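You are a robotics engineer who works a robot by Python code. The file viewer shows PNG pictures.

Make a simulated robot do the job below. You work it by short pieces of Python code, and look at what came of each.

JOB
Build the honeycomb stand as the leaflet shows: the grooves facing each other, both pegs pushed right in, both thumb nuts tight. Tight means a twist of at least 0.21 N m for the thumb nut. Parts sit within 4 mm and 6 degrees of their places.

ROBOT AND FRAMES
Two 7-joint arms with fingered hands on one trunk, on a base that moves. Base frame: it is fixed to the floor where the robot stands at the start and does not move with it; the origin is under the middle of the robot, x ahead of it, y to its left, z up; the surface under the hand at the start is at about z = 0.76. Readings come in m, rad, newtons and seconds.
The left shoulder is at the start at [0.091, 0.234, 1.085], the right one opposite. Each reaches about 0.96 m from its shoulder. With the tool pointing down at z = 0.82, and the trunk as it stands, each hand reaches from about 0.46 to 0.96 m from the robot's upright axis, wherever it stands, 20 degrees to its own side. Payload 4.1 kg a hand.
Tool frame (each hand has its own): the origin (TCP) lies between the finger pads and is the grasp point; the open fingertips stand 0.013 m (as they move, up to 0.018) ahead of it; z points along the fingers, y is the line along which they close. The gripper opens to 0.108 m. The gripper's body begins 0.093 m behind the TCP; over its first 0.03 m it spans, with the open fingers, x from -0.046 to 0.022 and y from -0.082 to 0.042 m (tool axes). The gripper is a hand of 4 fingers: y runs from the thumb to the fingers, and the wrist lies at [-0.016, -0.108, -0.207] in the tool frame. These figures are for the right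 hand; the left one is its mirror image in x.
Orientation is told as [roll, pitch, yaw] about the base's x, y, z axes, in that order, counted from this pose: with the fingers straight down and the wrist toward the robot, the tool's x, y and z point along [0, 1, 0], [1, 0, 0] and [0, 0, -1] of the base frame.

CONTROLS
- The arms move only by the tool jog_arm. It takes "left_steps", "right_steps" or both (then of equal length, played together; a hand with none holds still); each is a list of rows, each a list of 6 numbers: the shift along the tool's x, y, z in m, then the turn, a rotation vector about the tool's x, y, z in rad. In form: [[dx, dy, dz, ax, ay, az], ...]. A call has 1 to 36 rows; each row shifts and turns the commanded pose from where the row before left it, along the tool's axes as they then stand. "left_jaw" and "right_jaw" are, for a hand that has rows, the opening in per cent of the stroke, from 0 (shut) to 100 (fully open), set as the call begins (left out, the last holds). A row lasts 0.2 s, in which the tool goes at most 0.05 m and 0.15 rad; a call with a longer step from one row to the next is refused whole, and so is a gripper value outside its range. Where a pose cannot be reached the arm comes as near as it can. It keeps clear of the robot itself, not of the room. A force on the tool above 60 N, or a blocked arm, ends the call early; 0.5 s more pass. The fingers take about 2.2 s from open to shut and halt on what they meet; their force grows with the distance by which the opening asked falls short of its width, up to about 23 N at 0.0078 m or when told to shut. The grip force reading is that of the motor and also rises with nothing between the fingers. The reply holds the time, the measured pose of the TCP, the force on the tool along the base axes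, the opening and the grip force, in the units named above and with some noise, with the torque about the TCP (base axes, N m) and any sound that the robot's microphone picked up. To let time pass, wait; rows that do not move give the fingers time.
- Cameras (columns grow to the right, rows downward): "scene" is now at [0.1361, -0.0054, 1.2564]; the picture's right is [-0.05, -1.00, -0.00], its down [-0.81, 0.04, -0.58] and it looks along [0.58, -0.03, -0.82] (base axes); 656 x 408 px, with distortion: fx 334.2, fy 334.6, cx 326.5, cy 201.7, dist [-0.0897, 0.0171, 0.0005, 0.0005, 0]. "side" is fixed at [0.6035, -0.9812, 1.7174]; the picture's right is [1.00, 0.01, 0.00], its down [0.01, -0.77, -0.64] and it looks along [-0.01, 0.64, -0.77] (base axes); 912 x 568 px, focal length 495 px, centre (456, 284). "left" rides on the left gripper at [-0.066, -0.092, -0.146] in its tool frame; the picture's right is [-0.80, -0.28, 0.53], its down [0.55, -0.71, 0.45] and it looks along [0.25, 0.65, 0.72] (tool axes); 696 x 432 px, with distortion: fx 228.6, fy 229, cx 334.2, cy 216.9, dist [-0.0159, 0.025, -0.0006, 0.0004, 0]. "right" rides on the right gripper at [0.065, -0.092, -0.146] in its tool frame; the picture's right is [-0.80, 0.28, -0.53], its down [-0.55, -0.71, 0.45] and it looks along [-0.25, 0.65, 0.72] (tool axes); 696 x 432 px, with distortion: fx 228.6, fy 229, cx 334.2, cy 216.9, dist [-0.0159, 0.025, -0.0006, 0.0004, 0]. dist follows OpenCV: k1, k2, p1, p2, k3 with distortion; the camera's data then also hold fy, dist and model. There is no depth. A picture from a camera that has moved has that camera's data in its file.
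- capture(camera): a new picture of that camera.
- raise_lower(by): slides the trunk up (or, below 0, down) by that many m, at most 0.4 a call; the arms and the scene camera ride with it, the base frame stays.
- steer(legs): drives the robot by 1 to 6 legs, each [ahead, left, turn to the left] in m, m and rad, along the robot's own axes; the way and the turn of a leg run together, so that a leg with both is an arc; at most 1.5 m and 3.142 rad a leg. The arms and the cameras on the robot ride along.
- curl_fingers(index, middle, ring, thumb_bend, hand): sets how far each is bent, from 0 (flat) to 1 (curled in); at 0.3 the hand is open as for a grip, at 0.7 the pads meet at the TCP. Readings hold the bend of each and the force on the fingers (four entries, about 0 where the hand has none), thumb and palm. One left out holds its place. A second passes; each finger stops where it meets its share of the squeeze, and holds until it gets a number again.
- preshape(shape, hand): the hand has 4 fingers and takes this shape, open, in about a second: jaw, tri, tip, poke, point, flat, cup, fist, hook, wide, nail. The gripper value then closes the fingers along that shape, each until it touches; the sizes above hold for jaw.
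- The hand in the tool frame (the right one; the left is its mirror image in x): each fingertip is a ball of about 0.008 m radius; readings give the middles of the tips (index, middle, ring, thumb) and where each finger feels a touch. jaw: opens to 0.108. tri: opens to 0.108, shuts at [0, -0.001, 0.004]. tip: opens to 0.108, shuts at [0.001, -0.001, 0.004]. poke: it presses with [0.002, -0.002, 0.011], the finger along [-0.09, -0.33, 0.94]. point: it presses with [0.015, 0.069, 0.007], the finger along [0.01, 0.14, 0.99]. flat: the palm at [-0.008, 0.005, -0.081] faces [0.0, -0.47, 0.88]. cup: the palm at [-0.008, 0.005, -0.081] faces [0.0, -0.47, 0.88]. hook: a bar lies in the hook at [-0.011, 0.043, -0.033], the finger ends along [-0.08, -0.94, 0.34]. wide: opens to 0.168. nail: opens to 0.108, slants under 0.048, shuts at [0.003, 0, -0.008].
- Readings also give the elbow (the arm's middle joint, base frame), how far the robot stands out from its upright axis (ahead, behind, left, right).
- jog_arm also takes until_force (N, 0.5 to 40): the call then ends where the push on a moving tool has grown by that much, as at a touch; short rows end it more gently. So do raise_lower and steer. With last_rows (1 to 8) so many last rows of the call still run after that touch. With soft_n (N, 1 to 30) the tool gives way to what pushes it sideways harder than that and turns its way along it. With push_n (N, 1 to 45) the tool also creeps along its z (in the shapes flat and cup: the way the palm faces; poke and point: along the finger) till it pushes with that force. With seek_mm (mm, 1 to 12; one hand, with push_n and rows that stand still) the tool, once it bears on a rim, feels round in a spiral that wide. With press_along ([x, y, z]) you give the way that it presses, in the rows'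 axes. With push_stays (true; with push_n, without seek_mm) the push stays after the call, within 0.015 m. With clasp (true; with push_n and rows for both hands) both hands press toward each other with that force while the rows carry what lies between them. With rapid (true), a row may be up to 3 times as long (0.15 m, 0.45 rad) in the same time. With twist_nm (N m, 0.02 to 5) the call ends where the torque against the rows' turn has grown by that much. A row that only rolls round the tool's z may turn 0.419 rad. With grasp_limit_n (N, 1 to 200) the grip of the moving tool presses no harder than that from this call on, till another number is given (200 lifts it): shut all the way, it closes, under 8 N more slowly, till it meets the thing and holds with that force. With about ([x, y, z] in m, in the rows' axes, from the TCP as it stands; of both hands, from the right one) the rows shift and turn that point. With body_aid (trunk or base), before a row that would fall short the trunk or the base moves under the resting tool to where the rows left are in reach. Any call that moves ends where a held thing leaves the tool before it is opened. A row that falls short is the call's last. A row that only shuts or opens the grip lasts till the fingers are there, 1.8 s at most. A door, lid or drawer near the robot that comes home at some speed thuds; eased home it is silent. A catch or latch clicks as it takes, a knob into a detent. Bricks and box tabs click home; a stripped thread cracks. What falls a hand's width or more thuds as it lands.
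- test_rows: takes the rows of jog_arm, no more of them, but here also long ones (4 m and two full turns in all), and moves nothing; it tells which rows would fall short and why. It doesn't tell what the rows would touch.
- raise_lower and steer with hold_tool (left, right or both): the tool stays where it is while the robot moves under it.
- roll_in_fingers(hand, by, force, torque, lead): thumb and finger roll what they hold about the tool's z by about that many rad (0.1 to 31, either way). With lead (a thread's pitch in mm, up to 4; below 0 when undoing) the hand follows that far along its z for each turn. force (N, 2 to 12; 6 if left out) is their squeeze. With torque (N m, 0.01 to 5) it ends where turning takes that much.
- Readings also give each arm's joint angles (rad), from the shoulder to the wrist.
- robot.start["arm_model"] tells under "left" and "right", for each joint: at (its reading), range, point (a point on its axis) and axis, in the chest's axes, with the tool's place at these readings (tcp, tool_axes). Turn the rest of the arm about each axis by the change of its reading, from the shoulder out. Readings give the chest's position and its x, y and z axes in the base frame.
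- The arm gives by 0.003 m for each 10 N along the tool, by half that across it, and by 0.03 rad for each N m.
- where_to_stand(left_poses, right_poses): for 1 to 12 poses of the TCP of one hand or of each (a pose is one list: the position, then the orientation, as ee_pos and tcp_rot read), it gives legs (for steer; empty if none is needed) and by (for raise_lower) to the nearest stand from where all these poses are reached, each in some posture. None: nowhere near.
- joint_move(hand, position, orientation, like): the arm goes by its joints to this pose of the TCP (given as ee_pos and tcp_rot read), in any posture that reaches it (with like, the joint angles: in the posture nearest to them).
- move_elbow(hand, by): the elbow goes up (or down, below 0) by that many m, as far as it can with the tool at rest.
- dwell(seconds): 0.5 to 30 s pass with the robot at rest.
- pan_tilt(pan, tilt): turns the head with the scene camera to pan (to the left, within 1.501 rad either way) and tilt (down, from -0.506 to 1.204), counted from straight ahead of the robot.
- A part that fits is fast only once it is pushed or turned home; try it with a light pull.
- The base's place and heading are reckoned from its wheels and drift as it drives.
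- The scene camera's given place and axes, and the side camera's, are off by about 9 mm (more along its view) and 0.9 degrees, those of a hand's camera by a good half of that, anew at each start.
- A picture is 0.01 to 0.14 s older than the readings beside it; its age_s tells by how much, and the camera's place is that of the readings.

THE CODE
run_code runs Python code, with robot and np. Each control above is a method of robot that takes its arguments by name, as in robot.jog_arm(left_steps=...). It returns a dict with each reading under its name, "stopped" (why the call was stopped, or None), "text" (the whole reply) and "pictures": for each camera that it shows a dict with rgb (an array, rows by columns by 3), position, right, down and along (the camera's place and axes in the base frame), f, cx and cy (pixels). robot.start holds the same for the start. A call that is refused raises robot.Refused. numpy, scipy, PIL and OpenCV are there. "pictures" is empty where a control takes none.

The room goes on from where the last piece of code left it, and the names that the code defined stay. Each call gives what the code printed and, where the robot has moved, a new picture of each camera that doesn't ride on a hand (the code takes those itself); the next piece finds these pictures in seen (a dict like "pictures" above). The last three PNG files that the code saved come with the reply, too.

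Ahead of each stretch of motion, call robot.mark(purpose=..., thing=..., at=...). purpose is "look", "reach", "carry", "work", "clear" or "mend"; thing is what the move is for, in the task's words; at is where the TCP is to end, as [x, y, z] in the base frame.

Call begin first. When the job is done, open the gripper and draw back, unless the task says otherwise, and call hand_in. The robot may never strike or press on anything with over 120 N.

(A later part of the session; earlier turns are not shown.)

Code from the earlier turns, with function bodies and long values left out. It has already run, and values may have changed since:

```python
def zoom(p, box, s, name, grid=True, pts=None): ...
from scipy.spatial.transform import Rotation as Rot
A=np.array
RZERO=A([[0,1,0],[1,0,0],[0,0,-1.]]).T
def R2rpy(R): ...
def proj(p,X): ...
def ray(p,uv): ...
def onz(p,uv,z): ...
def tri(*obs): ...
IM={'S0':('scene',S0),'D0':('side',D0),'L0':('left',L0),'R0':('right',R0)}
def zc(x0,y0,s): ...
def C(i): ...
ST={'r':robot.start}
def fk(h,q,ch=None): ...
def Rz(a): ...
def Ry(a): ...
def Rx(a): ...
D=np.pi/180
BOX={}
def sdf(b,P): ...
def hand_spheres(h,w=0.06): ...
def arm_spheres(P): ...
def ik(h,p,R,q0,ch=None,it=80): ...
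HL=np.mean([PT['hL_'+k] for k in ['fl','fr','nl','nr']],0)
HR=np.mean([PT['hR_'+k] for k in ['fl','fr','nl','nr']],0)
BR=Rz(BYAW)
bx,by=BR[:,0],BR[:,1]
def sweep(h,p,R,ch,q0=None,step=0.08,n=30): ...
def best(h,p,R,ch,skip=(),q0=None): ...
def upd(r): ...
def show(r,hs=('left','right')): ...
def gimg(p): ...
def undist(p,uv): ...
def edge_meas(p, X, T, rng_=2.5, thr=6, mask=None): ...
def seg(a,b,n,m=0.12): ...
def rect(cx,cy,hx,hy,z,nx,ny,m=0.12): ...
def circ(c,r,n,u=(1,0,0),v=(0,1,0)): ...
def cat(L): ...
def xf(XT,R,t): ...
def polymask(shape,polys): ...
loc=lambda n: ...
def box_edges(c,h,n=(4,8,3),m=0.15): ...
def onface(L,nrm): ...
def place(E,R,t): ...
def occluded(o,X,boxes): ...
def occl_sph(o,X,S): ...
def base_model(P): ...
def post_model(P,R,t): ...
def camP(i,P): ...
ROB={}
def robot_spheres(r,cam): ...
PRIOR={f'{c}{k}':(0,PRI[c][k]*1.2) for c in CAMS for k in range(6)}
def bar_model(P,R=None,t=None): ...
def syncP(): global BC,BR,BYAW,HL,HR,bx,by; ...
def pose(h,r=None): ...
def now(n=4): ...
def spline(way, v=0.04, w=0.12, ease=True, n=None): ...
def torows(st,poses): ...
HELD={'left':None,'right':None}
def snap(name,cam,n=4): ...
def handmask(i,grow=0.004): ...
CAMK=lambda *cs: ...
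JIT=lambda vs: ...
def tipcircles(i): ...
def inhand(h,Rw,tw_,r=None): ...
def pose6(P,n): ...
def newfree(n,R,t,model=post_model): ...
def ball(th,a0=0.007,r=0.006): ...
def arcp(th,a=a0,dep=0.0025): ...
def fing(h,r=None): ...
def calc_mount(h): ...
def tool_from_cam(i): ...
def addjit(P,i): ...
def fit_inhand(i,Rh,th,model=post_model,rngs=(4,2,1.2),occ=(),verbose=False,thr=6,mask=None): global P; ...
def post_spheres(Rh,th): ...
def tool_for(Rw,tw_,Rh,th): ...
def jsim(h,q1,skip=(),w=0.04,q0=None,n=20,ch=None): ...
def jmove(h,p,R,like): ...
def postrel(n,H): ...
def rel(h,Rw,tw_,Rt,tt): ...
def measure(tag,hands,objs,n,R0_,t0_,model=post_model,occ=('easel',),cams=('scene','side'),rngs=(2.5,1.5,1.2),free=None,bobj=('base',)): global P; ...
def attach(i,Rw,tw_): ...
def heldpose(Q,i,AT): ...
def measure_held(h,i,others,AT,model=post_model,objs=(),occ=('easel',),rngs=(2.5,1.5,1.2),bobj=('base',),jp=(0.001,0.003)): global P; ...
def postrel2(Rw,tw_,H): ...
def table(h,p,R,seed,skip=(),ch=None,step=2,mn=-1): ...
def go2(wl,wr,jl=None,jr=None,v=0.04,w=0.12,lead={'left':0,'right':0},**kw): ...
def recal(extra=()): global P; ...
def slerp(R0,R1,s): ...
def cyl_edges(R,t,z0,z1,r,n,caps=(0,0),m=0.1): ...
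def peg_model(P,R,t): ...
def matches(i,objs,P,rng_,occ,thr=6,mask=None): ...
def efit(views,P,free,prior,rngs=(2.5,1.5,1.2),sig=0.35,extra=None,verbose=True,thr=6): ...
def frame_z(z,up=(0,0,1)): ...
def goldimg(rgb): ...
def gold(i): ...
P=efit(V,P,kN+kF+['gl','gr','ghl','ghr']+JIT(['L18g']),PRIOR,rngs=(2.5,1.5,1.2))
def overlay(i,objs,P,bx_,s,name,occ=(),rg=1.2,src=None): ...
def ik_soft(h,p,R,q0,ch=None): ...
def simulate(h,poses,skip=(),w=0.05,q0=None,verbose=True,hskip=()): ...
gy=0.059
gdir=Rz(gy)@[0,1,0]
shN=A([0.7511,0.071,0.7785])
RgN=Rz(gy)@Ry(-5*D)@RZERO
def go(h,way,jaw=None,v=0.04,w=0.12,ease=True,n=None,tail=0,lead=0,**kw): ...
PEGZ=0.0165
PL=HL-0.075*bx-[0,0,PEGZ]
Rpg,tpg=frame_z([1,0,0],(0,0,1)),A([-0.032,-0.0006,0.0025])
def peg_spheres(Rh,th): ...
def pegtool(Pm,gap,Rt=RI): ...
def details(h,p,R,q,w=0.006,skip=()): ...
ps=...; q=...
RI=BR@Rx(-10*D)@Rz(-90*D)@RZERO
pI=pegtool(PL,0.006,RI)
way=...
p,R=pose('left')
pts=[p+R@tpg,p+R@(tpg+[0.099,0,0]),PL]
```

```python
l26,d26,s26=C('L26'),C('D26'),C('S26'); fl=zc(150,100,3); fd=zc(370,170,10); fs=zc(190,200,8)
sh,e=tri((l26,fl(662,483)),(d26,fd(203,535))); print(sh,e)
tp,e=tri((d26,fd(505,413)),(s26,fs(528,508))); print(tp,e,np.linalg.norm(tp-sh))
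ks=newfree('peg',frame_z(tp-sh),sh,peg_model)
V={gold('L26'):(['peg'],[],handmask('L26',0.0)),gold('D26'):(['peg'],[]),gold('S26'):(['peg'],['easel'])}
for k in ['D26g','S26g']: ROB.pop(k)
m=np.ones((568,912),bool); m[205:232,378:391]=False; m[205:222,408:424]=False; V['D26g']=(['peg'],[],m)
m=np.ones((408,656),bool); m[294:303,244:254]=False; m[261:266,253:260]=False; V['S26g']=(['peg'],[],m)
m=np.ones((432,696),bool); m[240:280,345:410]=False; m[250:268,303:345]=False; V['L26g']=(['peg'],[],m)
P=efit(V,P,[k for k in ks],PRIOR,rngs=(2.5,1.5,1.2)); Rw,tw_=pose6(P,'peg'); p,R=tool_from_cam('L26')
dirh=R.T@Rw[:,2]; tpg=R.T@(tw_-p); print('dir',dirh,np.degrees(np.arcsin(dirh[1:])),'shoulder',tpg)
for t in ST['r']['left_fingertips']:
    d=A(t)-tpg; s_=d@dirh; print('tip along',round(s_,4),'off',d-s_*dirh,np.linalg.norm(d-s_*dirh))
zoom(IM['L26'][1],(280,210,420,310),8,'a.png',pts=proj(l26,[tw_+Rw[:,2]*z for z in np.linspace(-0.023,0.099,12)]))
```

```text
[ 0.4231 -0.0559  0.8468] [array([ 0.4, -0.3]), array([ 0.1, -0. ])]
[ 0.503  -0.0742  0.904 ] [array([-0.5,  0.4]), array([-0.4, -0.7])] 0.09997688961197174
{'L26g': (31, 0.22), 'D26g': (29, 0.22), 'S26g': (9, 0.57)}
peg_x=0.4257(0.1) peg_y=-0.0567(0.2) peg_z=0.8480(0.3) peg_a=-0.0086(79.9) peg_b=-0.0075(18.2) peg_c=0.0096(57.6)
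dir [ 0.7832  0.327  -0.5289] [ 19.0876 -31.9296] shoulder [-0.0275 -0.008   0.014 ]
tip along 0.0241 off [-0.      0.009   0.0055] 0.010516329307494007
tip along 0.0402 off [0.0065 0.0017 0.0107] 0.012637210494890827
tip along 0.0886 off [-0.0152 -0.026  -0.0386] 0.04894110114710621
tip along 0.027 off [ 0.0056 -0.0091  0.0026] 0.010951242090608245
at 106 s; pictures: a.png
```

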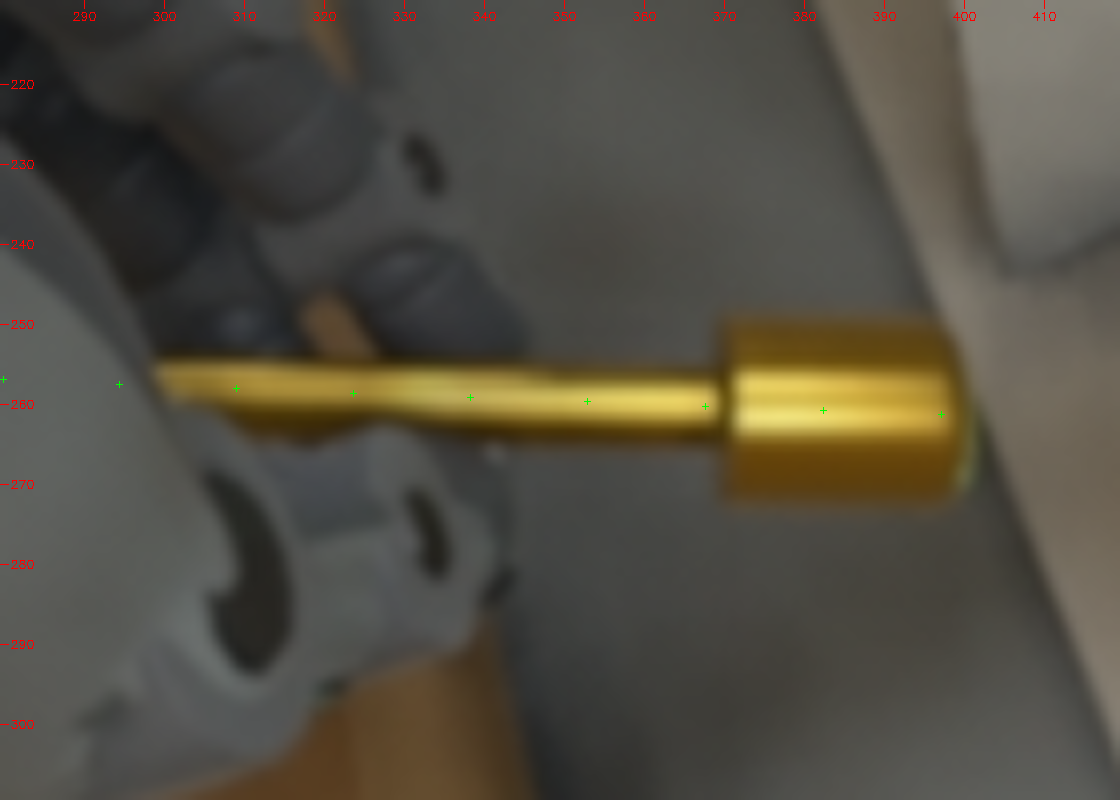

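```python
def minrot(a,b):
    a=A(a)/np.linalg.norm(a); b=A(b)/np.linalg.norm(b); c=np.cross(a,b); s=np.linalg.norm(c)
    return Rot.from_rotvec(c/s*np.arctan2(s,a@b)).as_matrix() if s>1e-9 else np.eye(3)
def back_pose(dirh,tpg,pit=15*D,up=0.0):
    dt=gdir*np.cos(pit)+A([0,0,np.sin(pit)]); Rb=minrot(RgN@dirh,dt)@RgN
    notch=shN+0.0055*gdir+[0,0,up]; return notch-Rb@(tpg+dirh*0.006),Rb
pb,Rb=back_pose(dirh,tpg); print(pb,R2rpy(Rb)/D,[np.round(pb+Rb@t,4) for t in ST['r']['left_fingertips']])
HELD['left']=peg_spheres(frame_z(dirh),tpg)
p,R=pose('left')
way=[(A([0.53,0.02,0.895]),slerp(R,Rb,0.15)),(A([0.66,0.07,0.88]),slerp(R,Rb,0.7)),(pb+[-0.005,0,0.055],Rb),(pb+[0,0,0.02],Rb)]
ps=spline([(p,R)]+way,0.022,0.07); q=A(ST['r']['left_joint angles'])
for k in range(0,len(ps),5): q=simulate('left',ps[k:k+5],q0=q,w=0.006)
details('left',pb,Rb,ik('left',pb,Rb,q)[0])
zoom(IM['L25'][1],(330,215,400,295),12,'a.png')
```

```text
[0.7469 0.102  0.7815] [-20.2433  -6.1223  21.5452] [array([0.7592, 0.0956, 0.779 ]), array([0.7507, 0.1128, 0.7753]), array([0.7182, 0.1442, 0.8383]), array([0.74  , 0.0976, 0.7786])]
left rows 5 arm (0.085, 'comb0', 0) hand (0.03, 'postL', 2) held (0.034, 'postL', 1) bad [] marg 0.38 j6min 0.01 q [ 0.97  1.33 -1.85  2.06 -0.12  0.12  1.06] elb [0.346 0.382 1.274]
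left rows 5 arm (0.094, 'comb0', 4) hand (0.056, 'postL', 0) held (0.076, 'base', 0) bad [] marg 0.47 j6min 0.03 q [ 0.79  1.35 -1.6   2.01  0.02  0.03  1.13] elb [0.318 0.392 1.251]
left rows 5 arm (0.086, 'comb0', 4) hand (0.058, 'comb0', 4) held (0.078, 'base', 4) bad [] marg 0.5 j6min 0.01 q [ 0.58  1.3  -1.33  2.    0.08 -0.18  1.26] elb [0.296 0.393 1.21 ]
left rows 5 arm (0.078, 'comb0', 4) hand (0.057, 'comb0', 0) held (0.075, 'base', 3) bad [] marg 0.52 j6min 0.22 q [ 0.47  1.2  -1.15  1.96  0.08 -0.41  1.44] elb [0.288 0.382 1.168]
left rows 5 arm (0.068, 'comb0', 4) hand (0.058, 'comb0', 0) held (0.076, 'base', 0) bad [] marg 0.56 j6min 0.46 q [ 0.46  1.08 -1.06  1.86  0.11 -0.62  1.6 ] elb [0.302 0.359 1.131]
left rows 5 arm (0.051, 'comb0', 4) hand (0.042, 'sup2', 4) held (0.039, 'sup1', 4) bad [] marg 0.69 j6min 0.66 q [ 0.46  0.91 -1.    1.68  0.09 -0.79  1.75] elb [0.32  0.32  1.085]
left rows 2 arm (0.028, 'comb0', 1) hand (0.019, 'sup2', 1) held (0.01, 'sup1', 1) bad [] marg 0.89 j6min 0.73 q [ 0.44  0.86 -1.    1.59  0.05 -0.73  1.76] elb [0.319 0.307 1.069]
      [('table', 'hand', 25, 0.006), ('comb0', 'arm', 15, 0.01), ('pegrest', 'hand', 25, 0.002), ('sup1', 'hand', 11, 0.008), ('sup2', 'hand', 24, 0.008)]
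at 106 s; pictures: a.png
```

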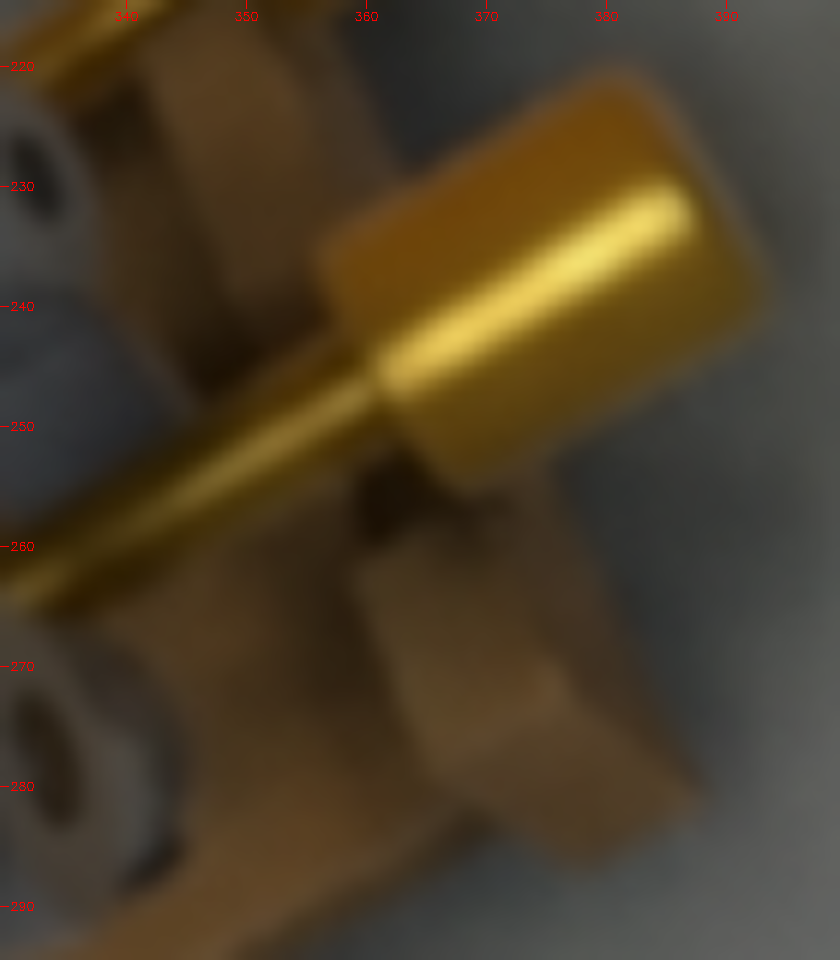

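```python
robot.mark(purpose='mend',thing='peg',at=[float(x) for x in pb])
way=[(A([0.53,0.02,0.895]),slerp(R,Rb,0.15)),(A([0.66,0.07,0.88]),slerp(R,Rb,0.7)),(pb+[-0.002,0,0.04],Rb)]
r=go('left',way,v=0.028,w=0.09); fing('left')
if not r['stopped']:
    r=upd(robot.move_elbow(hand='left',by=0.09)); show(r,['left']); fing('left')
for c,i in [('left','L27'),('scene','S27'),('side','D27')]: snap(i,c,6)
p,R=tool_from_cam('L27'); pts=[p+R@(tpg+dirh*z) for z in (-0.023,0,0.03,0.06,0.099)]+[shN+0.0055*gdir,shN+0.086*gdir]
zoom(IM['L27'][1],(260,170,460,370),5,'a.png',pts=proj(C('L27'),pts)); zoom(IM['D27'][1],(485,150,555,230),12,'b.png',pts=proj(C('D27'),pts)); zoom(IM['S27'][1],(150,150,250,230),10,'c.png',pts=proj(C('S27'),pts))
```

```text
go left 24 rows; stopped None err [1.7 0.8 1.1] [ 0.5 -0.2 -0.2] F [0.0, -0.2, -0.4] w 0.0 q [0.473, 0.922, -1.028, 1.674, 0.07, -0.775, 1.789] elb [0.323, 0.3189, 1.0856]  clr (0.046, 'comb0')
   tips [[-0.0106, 0.0059, 0.0049], [0.0096, 0.0037, 0.0031], [0.0268, -0.0051, -0.0714], [-0.0011, -0.0075, 0.0033]] 
   touch [[-0.0075, 0.0033, -0.0014], None, None, [-0.0052, -0.0024, -0.0013]] ff [2.9, 0.2, 0.3, 0.1, 3.4, 0.1] w 0.0 g 6.1 F [0.0, -0.2, -0.4] T [0.03, -0.02, -0.02]
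t 112.2 stopped None chest [0.0839, -0.1931, 1.2951] xyh [0.0773, -0.1915, 0.003]
left [0.7467 0.1026 0.8226] [-19.8  -6.5  21.4] F [-0.2, 0.5, -1.4] T [-0.03, 0.0, -0.04] w 0.0 g 5.6 q [0.824, 1.056, -1.592, 1.653, -0.072, -0.695, 2.332] elb [0.3878, 0.3334, 1.1782]
   tips [[-0.0106, 0.0059, 0.0049], [0.0096, 0.0037, 0.0031], [0.0268, -0.0051, -0.0714], [-0.0011, -0.0075, 0.0033]] 
   touch [[-0.0072, 0.0029, -0.0018], None, None, [-0.0045, -0.0035, -0.002]] ff [2.8, 0.1, 0.3, 0.1, 3.5, 0.0] w 0.0 g 5.6 F [-0.2, 0.5, -1.4] T [-0.03, 0.0, -0.04]
at 112 s; pictures: scene, side, a.png, b.png, c.png
```

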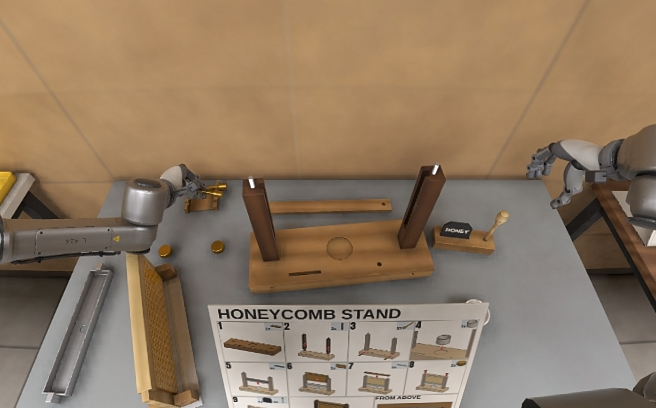

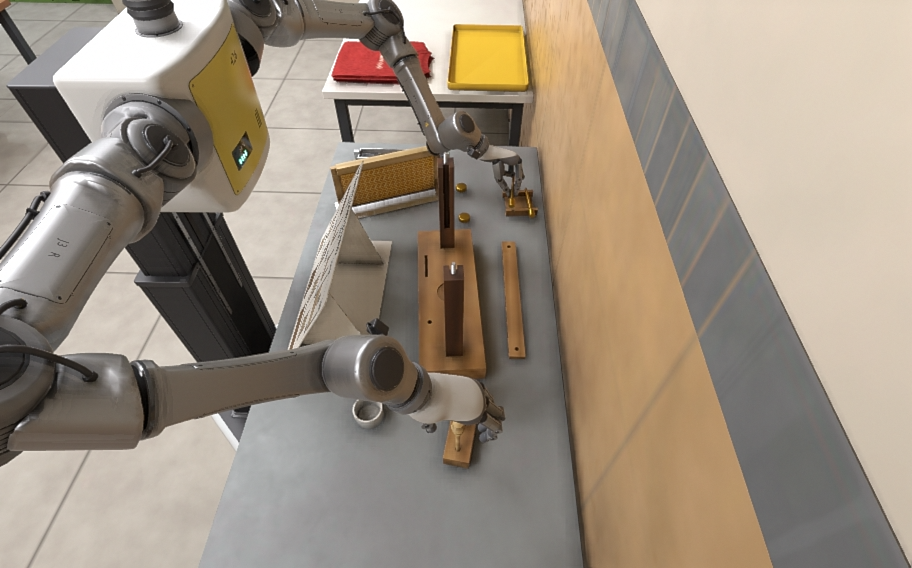

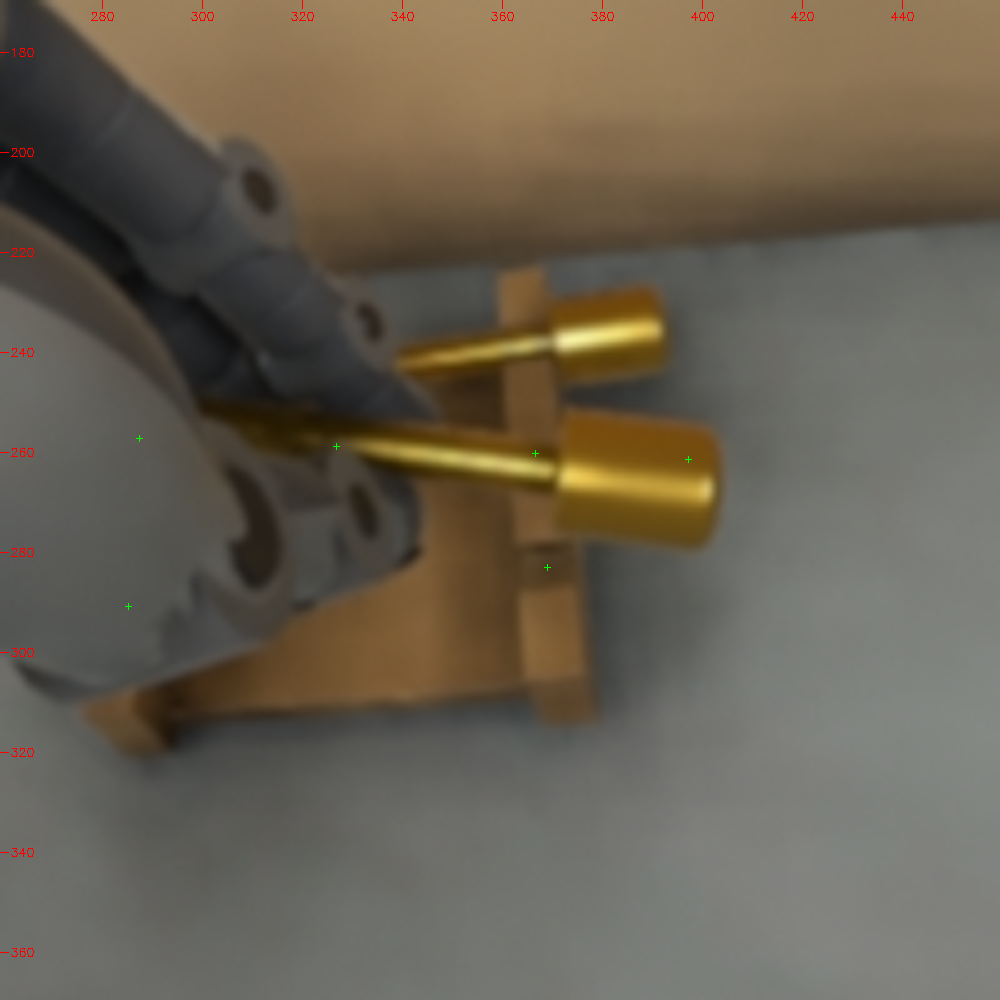

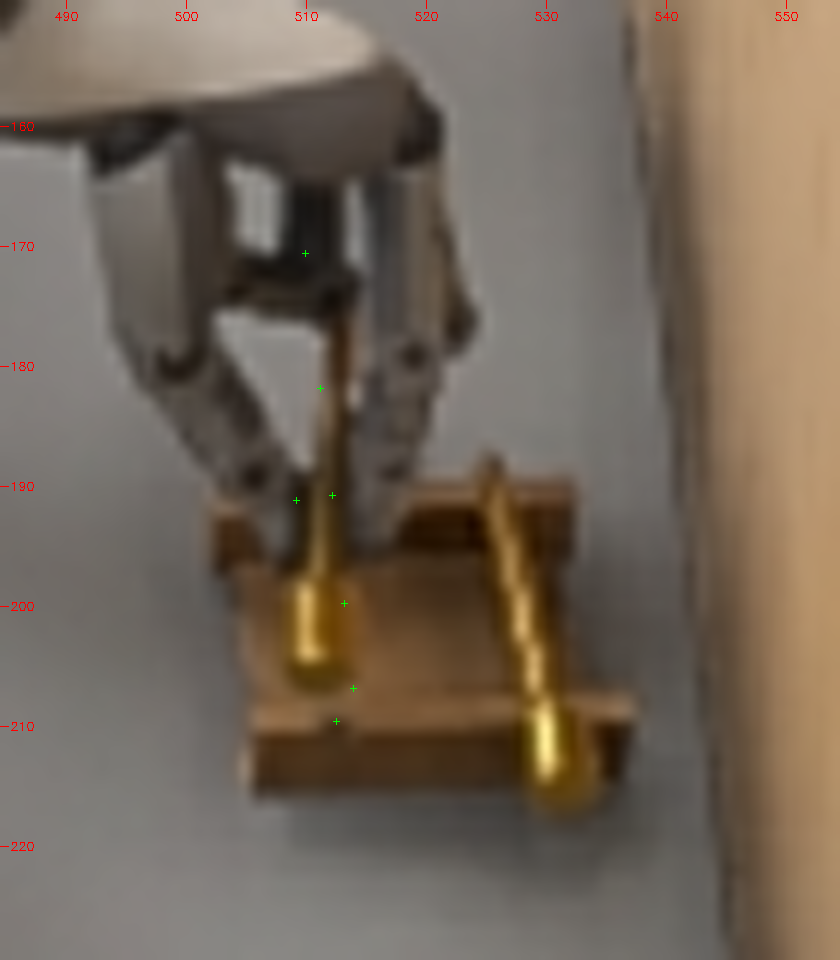

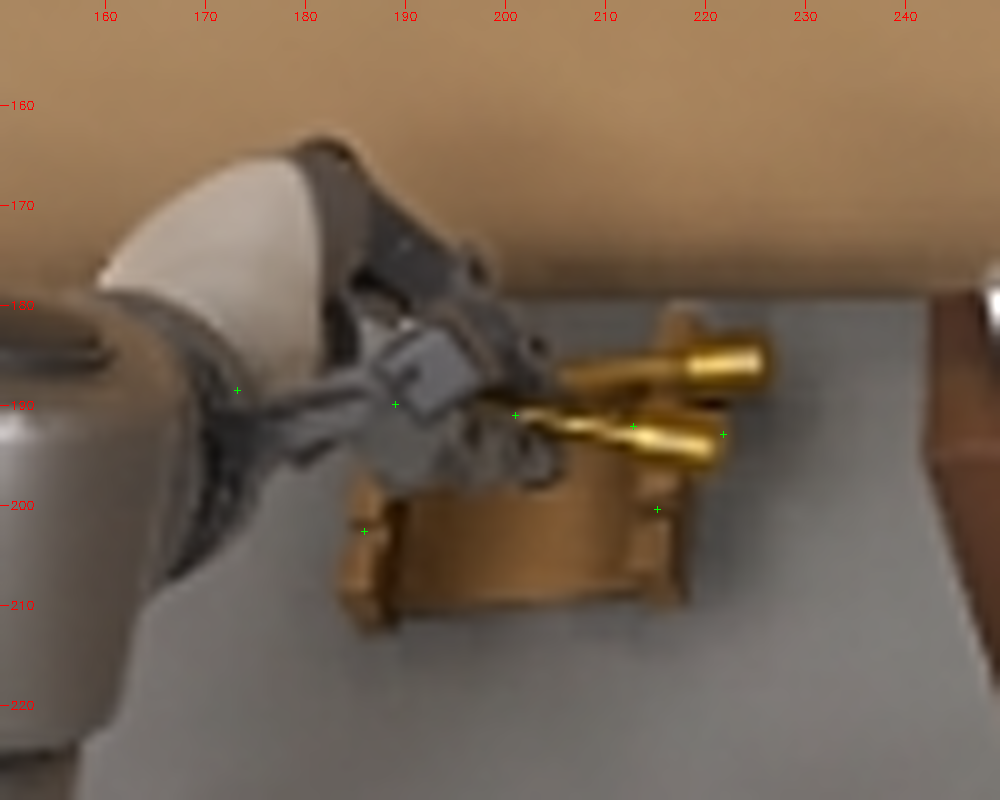

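```python
l,d,s=C('L27'),C('D27'),C('S27'); fl=zc(260,170,5); fd=zc(485,150,12); fs=zc(150,150,10)
hd,e=tri((l,fl(712,490)),(d,fd(318,660)),(s,fs(718,447))); print(hd,e)
sh,e=tri((l,fl(560,472)),(s,fs(640,433))); print(sh,e)
n1=np.cross(ray(l,fl(560,472)),ray(l,fl(205,412))); n2=np.cross(ray(d,fd(318,660)),ray(d,fd(340,330))); dd=np.cross(n1,n2); dd*=np.sign(dd[1])/np.linalg.norm(dd); print(dd)
ks=newfree('peg',frame_z(dd),hd+dd*0.022,peg_model)
def keep(shape,*bs):
    m=np.ones(shape,bool)
    for x0,y0,x1,y1 in bs: m[y0:y1,x0:x1]=False
    return m
V={gold('L27'):(['peg'],[],keep((432,696),(305,249,410,285))),gold('D27'):(['peg'],[],keep((568,912),(505,177,517,208))),gold('S27'):(['peg'],[],keep((408,656),(203,190,226,199)))}
for k in ['D27g','S27g']: ROB.pop(k)
P=efit(V,P,ks,PRIOR,rngs=(2,1.5,1.2)); Rw,tw_=pose6(P,'peg'); p,R=tool_from_cam('L27')
dirh=R.T@Rw[:,2]; tpg=R.T@(tw_-p); print('dir',dirh,'shoulder',tpg,'world',tw_,Rw[:,2])
for t in ST['r']['left_fingertips']:
    dv=A(t)-tpg; s_=dv@dirh; print('tip along',round(s_,4),'off',dv-s_*dirh,np.linalg.norm(dv-s_*dirh))
nt=onz(l,fl(546,567),0.7775); print('notch',nt,shN+0.0055*gdir, 'notch edges',onz(l,fl(545,546),0.778),onz(l,fl(547,589),0.778))
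zoom(IM['L27'][1],(280,210,420,310),8,'a.png',pts=proj(l,[tw_+Rw[:,2]*z for z in np.linspace(-0.023,0.099,12)]))
pb,Rb=back_pose(dirh,tpg,20*D); print(pb,R2rpy(Rb)/D,[np.round(pb+Rb@t,4) for t in ST['r']['left_fingertips']])
simulate('left',spline([pose('left'),(pb,Rb)]),w=0.0)
```

```text
[0.74   0.0479 0.8209] [array([-0.9, -0.9]), array([-0.4,  0.3]), array([-0. , -0.3])]
[0.7414 0.0678 0.8244] [array([ 0.1, -0.1]), array([-0.,  0.])]
[0.0895 0.9569 0.2764]
{'L27g': (29, 0.17), 'D27g': (49, 0.27), 'S27g': (28, 0.53)}
peg_x=0.7430(0.2) peg_y=0.0707(0.1) peg_z=0.8231(0.3) peg_a=-0.1035(13.9) peg_b=0.0156(96.9) peg_c=-0.0206(23.1)
dir [ 0.7772  0.4783 -0.4089] shoulder [-0.0289 -0.0134  0.0084] world [0.743  0.0707 0.8231] [0.113  0.9781 0.1746]
tip along 0.0248 off [-0.001   0.0074  0.0067] 0.01005270070175979
tip along 0.0402 off [ 0.0072 -0.0021  0.0112] 0.013473022174115919
tip along 0.0798 off [-0.0064 -0.0299 -0.0471] 0.05615659062047866
tip along 0.0265 off [ 0.0072 -0.0068  0.0058] 0.011424083868412947
notch [0.7515 0.0768 0.7775] [0.7508 0.0765 0.7785] notch edges [0.7553 0.0769 0.778 ] [0.747  0.0766 0.778 ]
[0.7472 0.1031 0.7817] [-11.1424 -11.5943  29.8005] [array([0.7583, 0.0964, 0.7802]), array([0.7468, 0.113 , 0.7777]), array([0.7116, 0.1289, 0.8442]), array([0.7422, 0.0983, 0.7772])]
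left rows 5 arm (0.041, 'comb0', 4) hand (0.006, 'pegrest', 4) held (-0.007, 'sup1', 3) bad [] marg 0.68 j6min 0.73 q [ 0.82  0.9  -1.64  1.58 -0.03 -1.02  2.33] elb [0.409 0.295 1.14 ]
at 112 s; pictures: a.png
```

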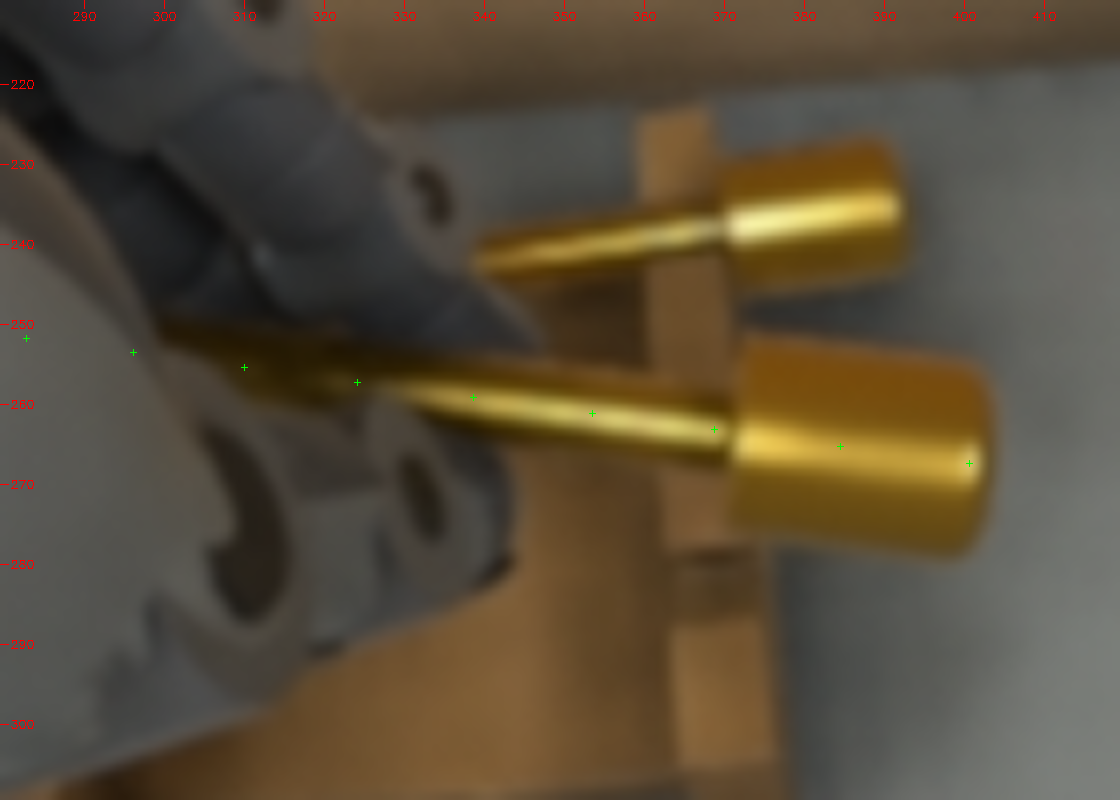

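```python
pit=16*D; dt=gdir*np.cos(pit)+A([0,0,np.sin(pit)]); Rb=minrot(RgN@dirh,dt)@RgN
edge=A([0.7515,0.0718,0.7790]); pb=edge-Rb@(tpg+dirh*0.005)
print([np.round(pb+Rb@t,4) for t in ST['r']['left_fingertips']])
p,R=pose('left'); p0,_=tool_from_cam('L27'); off=(p-p0)/2
r=go('left',[(pb+off+[0,0,0.012],Rb)],v=0.01,w=0.05); fing('left')
r=go('left',[(pb+off,Rb)],v=0.003,ease=False,tail=2); fing('left')
snap('L28','left'); snap('D28','side'); p,R=tool_from_cam('L28'); pts=[p+R@(tpg+dirh*z) for z in (-0.023,0,0.03,0.06,0.099)]+[edge]
zoom(IM['L28'][1],(280,190,440,330),7,'a.png',pts=proj(C('L28'),pts)); zoom(IM['D28'][1],(485,160,555,230),12,'b.png',pts=proj(C('D28'),pts))
```

```text
[array([0.7589, 0.0928, 0.7795]), array([0.7472, 0.1091, 0.7759]), array([0.7127, 0.1295, 0.8416]), array([0.7427, 0.0944, 0.7766])]
  go left 7 rows; stopped None err [-1.4 -1.   0.9] [-0.2  0.1  0.1] F [0.7, 0.2, -0.9] w 0.0 q [0.826, 0.934, -1.62, 1.613, -0.003, -0.967, 2.353] elb [0.4039, 0.3032, 1.1508]  clr (0.05, 'comb0')
   tips [[-0.0106, 0.0059, 0.0049], [0.0096, 0.0037, 0.0031], [0.0268, -0.0051, -0.0714], [-0.0011, -0.0075, 0.0033]] 
   touch [[-0.0078, 0.0033, -0.0021], None, None, [-0.005, -0.003, -0.002]] ff [2.9, 0.1, 0.2, 0.0, 3.4, 0.0] w 0.0 g 5.8 F [0.7, 0.2, -0.9] T [0.04, -0.04, 0.01]
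  go left 7 rows; stopped None err [-0.  -0.3 -1.1] [-0.2  0.2 -0.1] F [0.2, 0.3, -1.5] w 0.0 q [0.822, 0.916, -1.637, 1.573, -0.019, -0.942, 2.372] elb [0.4049, 0.3009, 1.1468]  clr (0.04, 'comb0')
   tips [[-0.009, 0.006, 0.0058], [0.0096, 0.0037, 0.0031], [0.0268, -0.0051, -0.0714], [-0.0015, -0.0056, 0.0033]] 
   touch [[-0.0081, 0.0023, -0.0021], [0.011, 0.0003, 0.0069], None, [-0.0056, -0.0027, -0.0022]] ff [2.8, 1.0, 0.1, 0.0, 3.4, 0.0] w 0.0 g 6.0 F [-0.06, -0.05, -0.23] T [0.01, -0.04, 0.0]
at 116 s; pictures: scene, side, a.png, b.png
```

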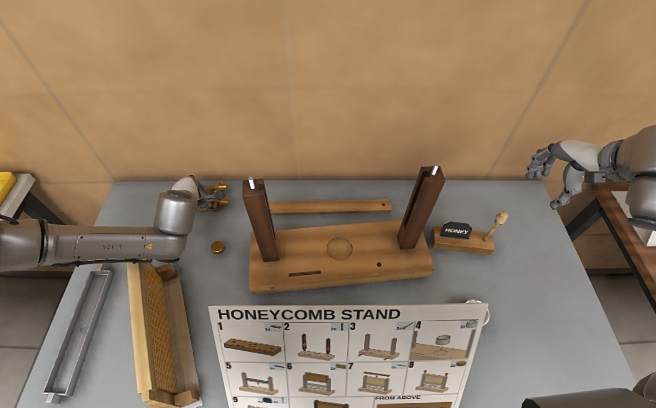

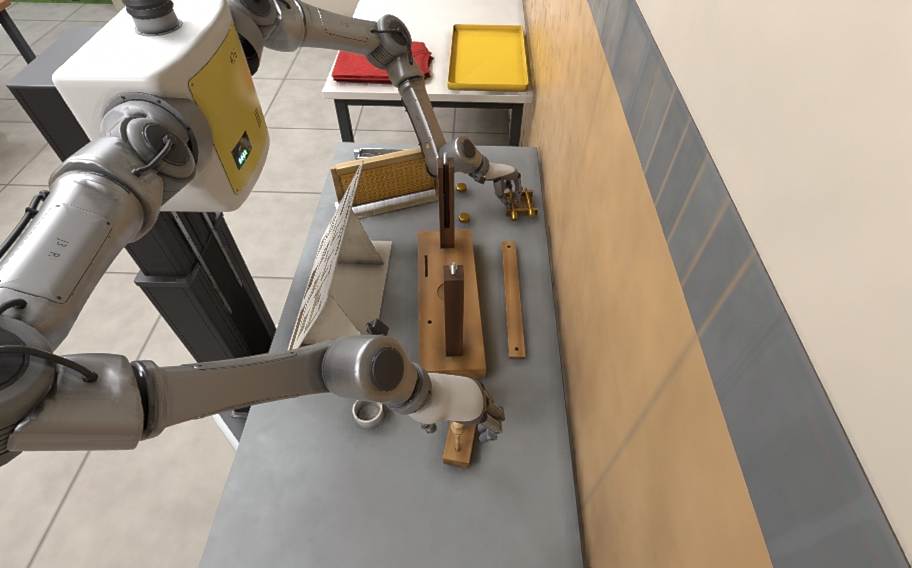

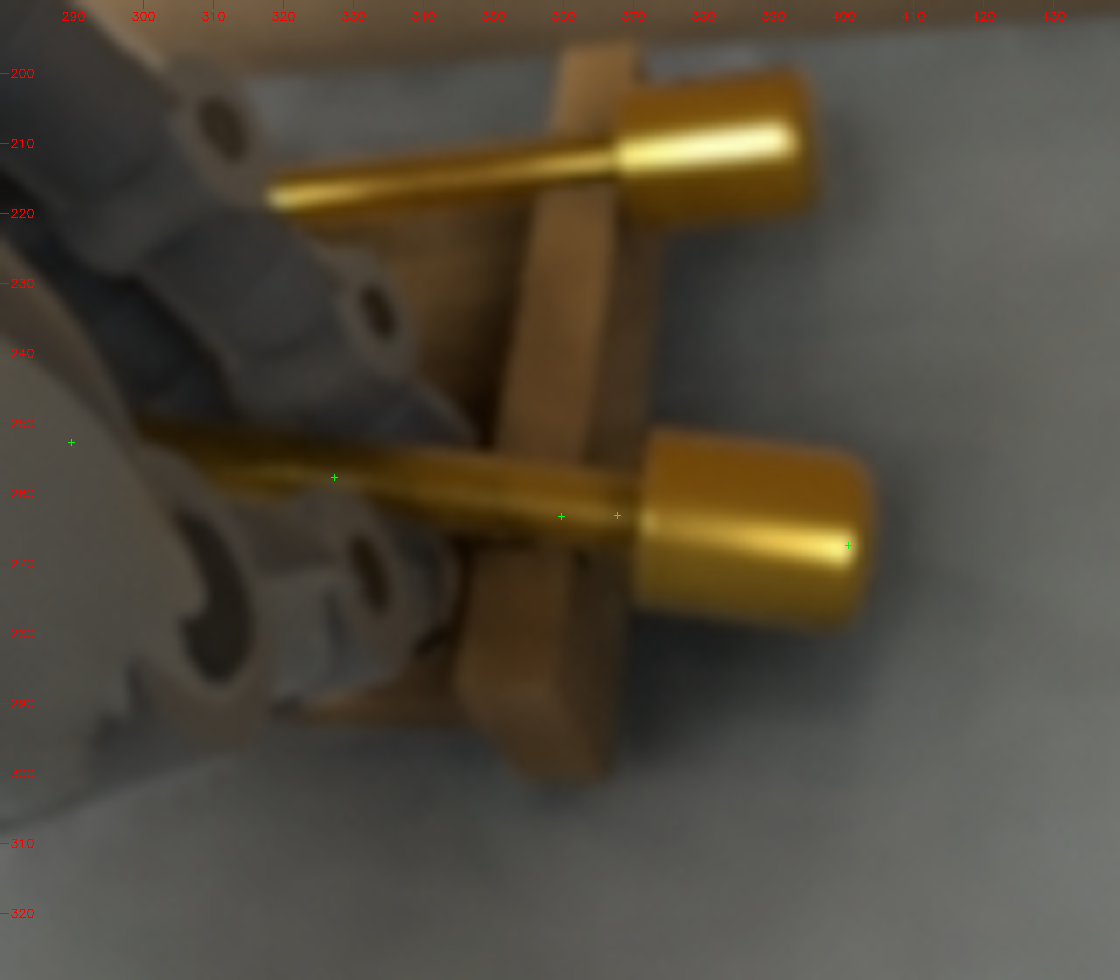

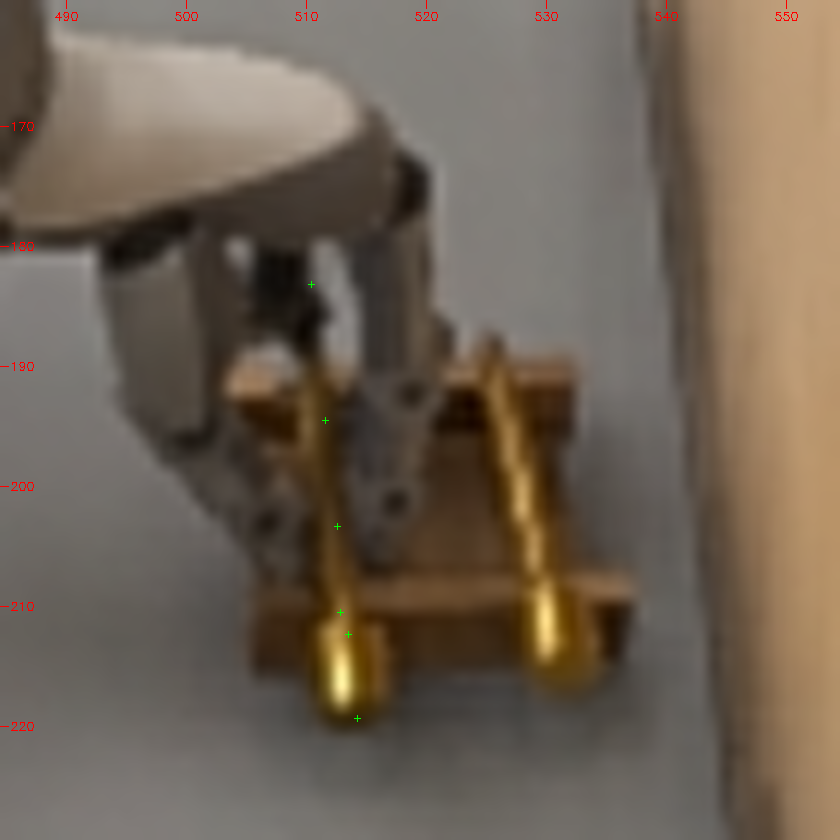

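```python
r=upd(robot.jog_arm(left_steps=[[0]*6]*4,left_jaw=26)); fing('left'); print(r['stopped'],r.get('sound'))
snap('L29','left'); snap('D29','side'); pts=[shN,shN+0.099*gdir]
zoom(IM['L29'][1],(250,190,440,330),6,'a.png',pts=proj(C('L29'),pts)); zoom(IM['D29'][1],(485,160,555,230),12,'b.png',pts=proj(C('D29'),pts))
```

```text
tips [[-0.0098, 0.0222, 0.005], [0.01, 0.021, 0.0037], [0.0269, -0.0076, -0.0601], [0.0011, -0.0221, 0.0036]] 
   touch [None, None, None, [-0.0063, -0.0249, 0.0043]] ff [0.1, 0.0, 0.1, 0.1, 0.5, 0.0] w 0.0259 g 0.0 F [-0.02, 0.2, 0.29] T [-0.02, -0.03, 0.0]
None None
at 118 s; pictures: scene, side, a.png, b.png
```

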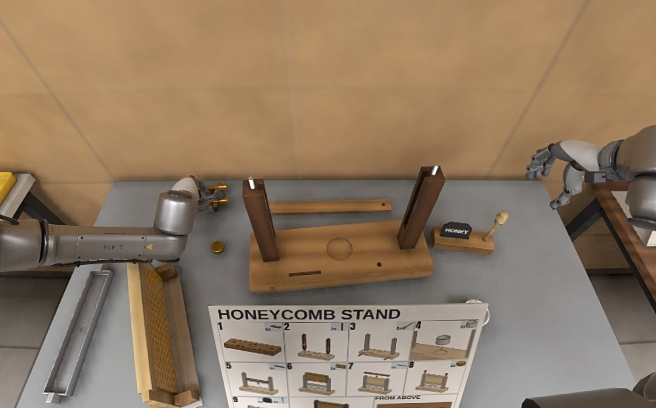

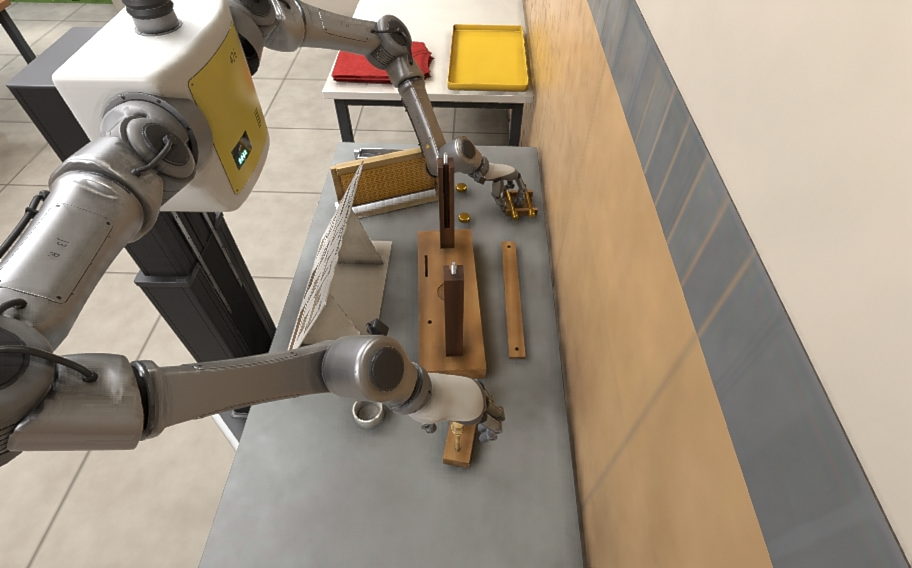

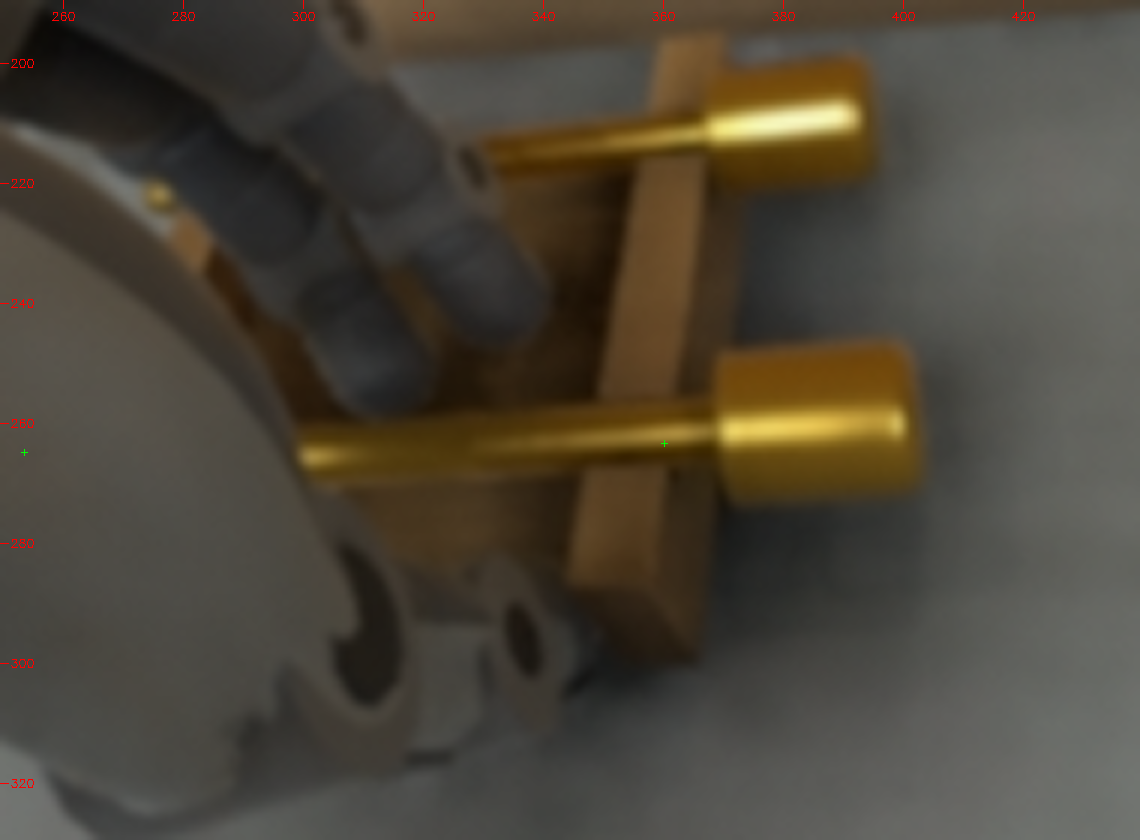

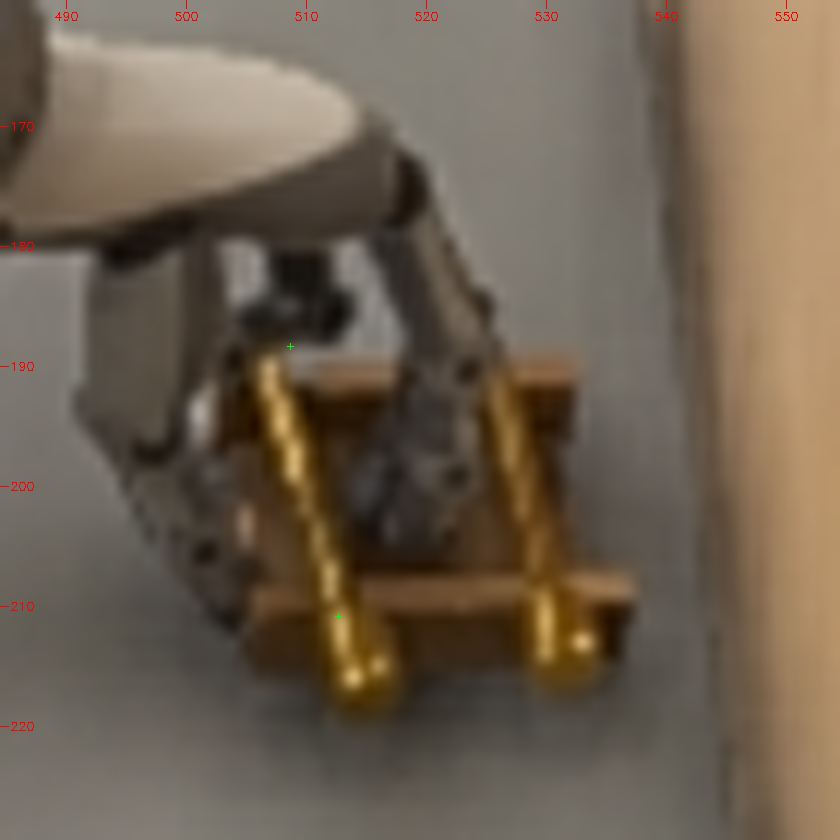

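```python
HELD['left']=None
p,R=pose('left'); Rn_=Rz(gy+0.05)@Ry(-5*D)@RZERO
r=go('left',[(p+[0.002,0.002,0.025],R),(A([0.735,0.1,0.835]),Rn_)],v=0.02,w=0.1)
r=upd(robot.preshape(shape='jaw',hand='left'))
for c,i in [('left','L30'),('scene','S30'),('side','D30')]: snap(i,c,6)
def fitpeg(name,sh,dr,imgs,rngs=(3,1.5,1.2),masks={},occ=(),jit=True,free='xyzac'):
    global P
    ks=newfree(name,frame_z(dr),A(sh),peg_model); V={}
    for i in imgs:
        g=gold(i); V[g]=([name],list(occ),masks[i] if i in masks else (handmask(i,0.002) if IM[i][0] in('left','right') else None))
        if i in masks and g in ROB: ROB.pop(g)
    P=efit(V,P,ks,PRIOR,rngs=rngs); Rw,tw_=pose6(P,name); print(name,'shoulder',tw_,'dir',Rw[:,2]); return tw_,Rw[:,2]
sh1,d1_=fitpeg('peg',[0.7525,0.0665,0.779],Rz(gy+0.06)@[0,1,0.015],['L30','S30','D30'])
overlay('L30g',['peg'],P,(280,190,460,340),6,'a.png',src='L30')
```

```text
go left 8 rows; stopped None err [-0.3  1.3  0.3] [-0.1 -0.2 -0.1] F [0.2, 0.6, 0.0] w 0.0288 q [1.042, 1.045, -1.805, 1.745, 0.147, -0.819, 1.948] elb [0.4259, 0.3203, 1.2291]  clr (0.091, 'comb0')
{'L30g': (45, 0.17), 'S30g': (34, 0.54), 'D30g': (55, 0.34)}
peg_x=0.7517(0.3) peg_y=0.0666(0.3) peg_z=0.7807(0.5) peg_a=-0.0387(13.3) peg_b=-0.0044(99.4) peg_c=-0.0183(4.7)
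peg shoulder [0.7517 0.0666 0.7807] dir [-0.1005  0.9947 -0.024 ]
at 121 s; pictures: scene, side, a.png
```

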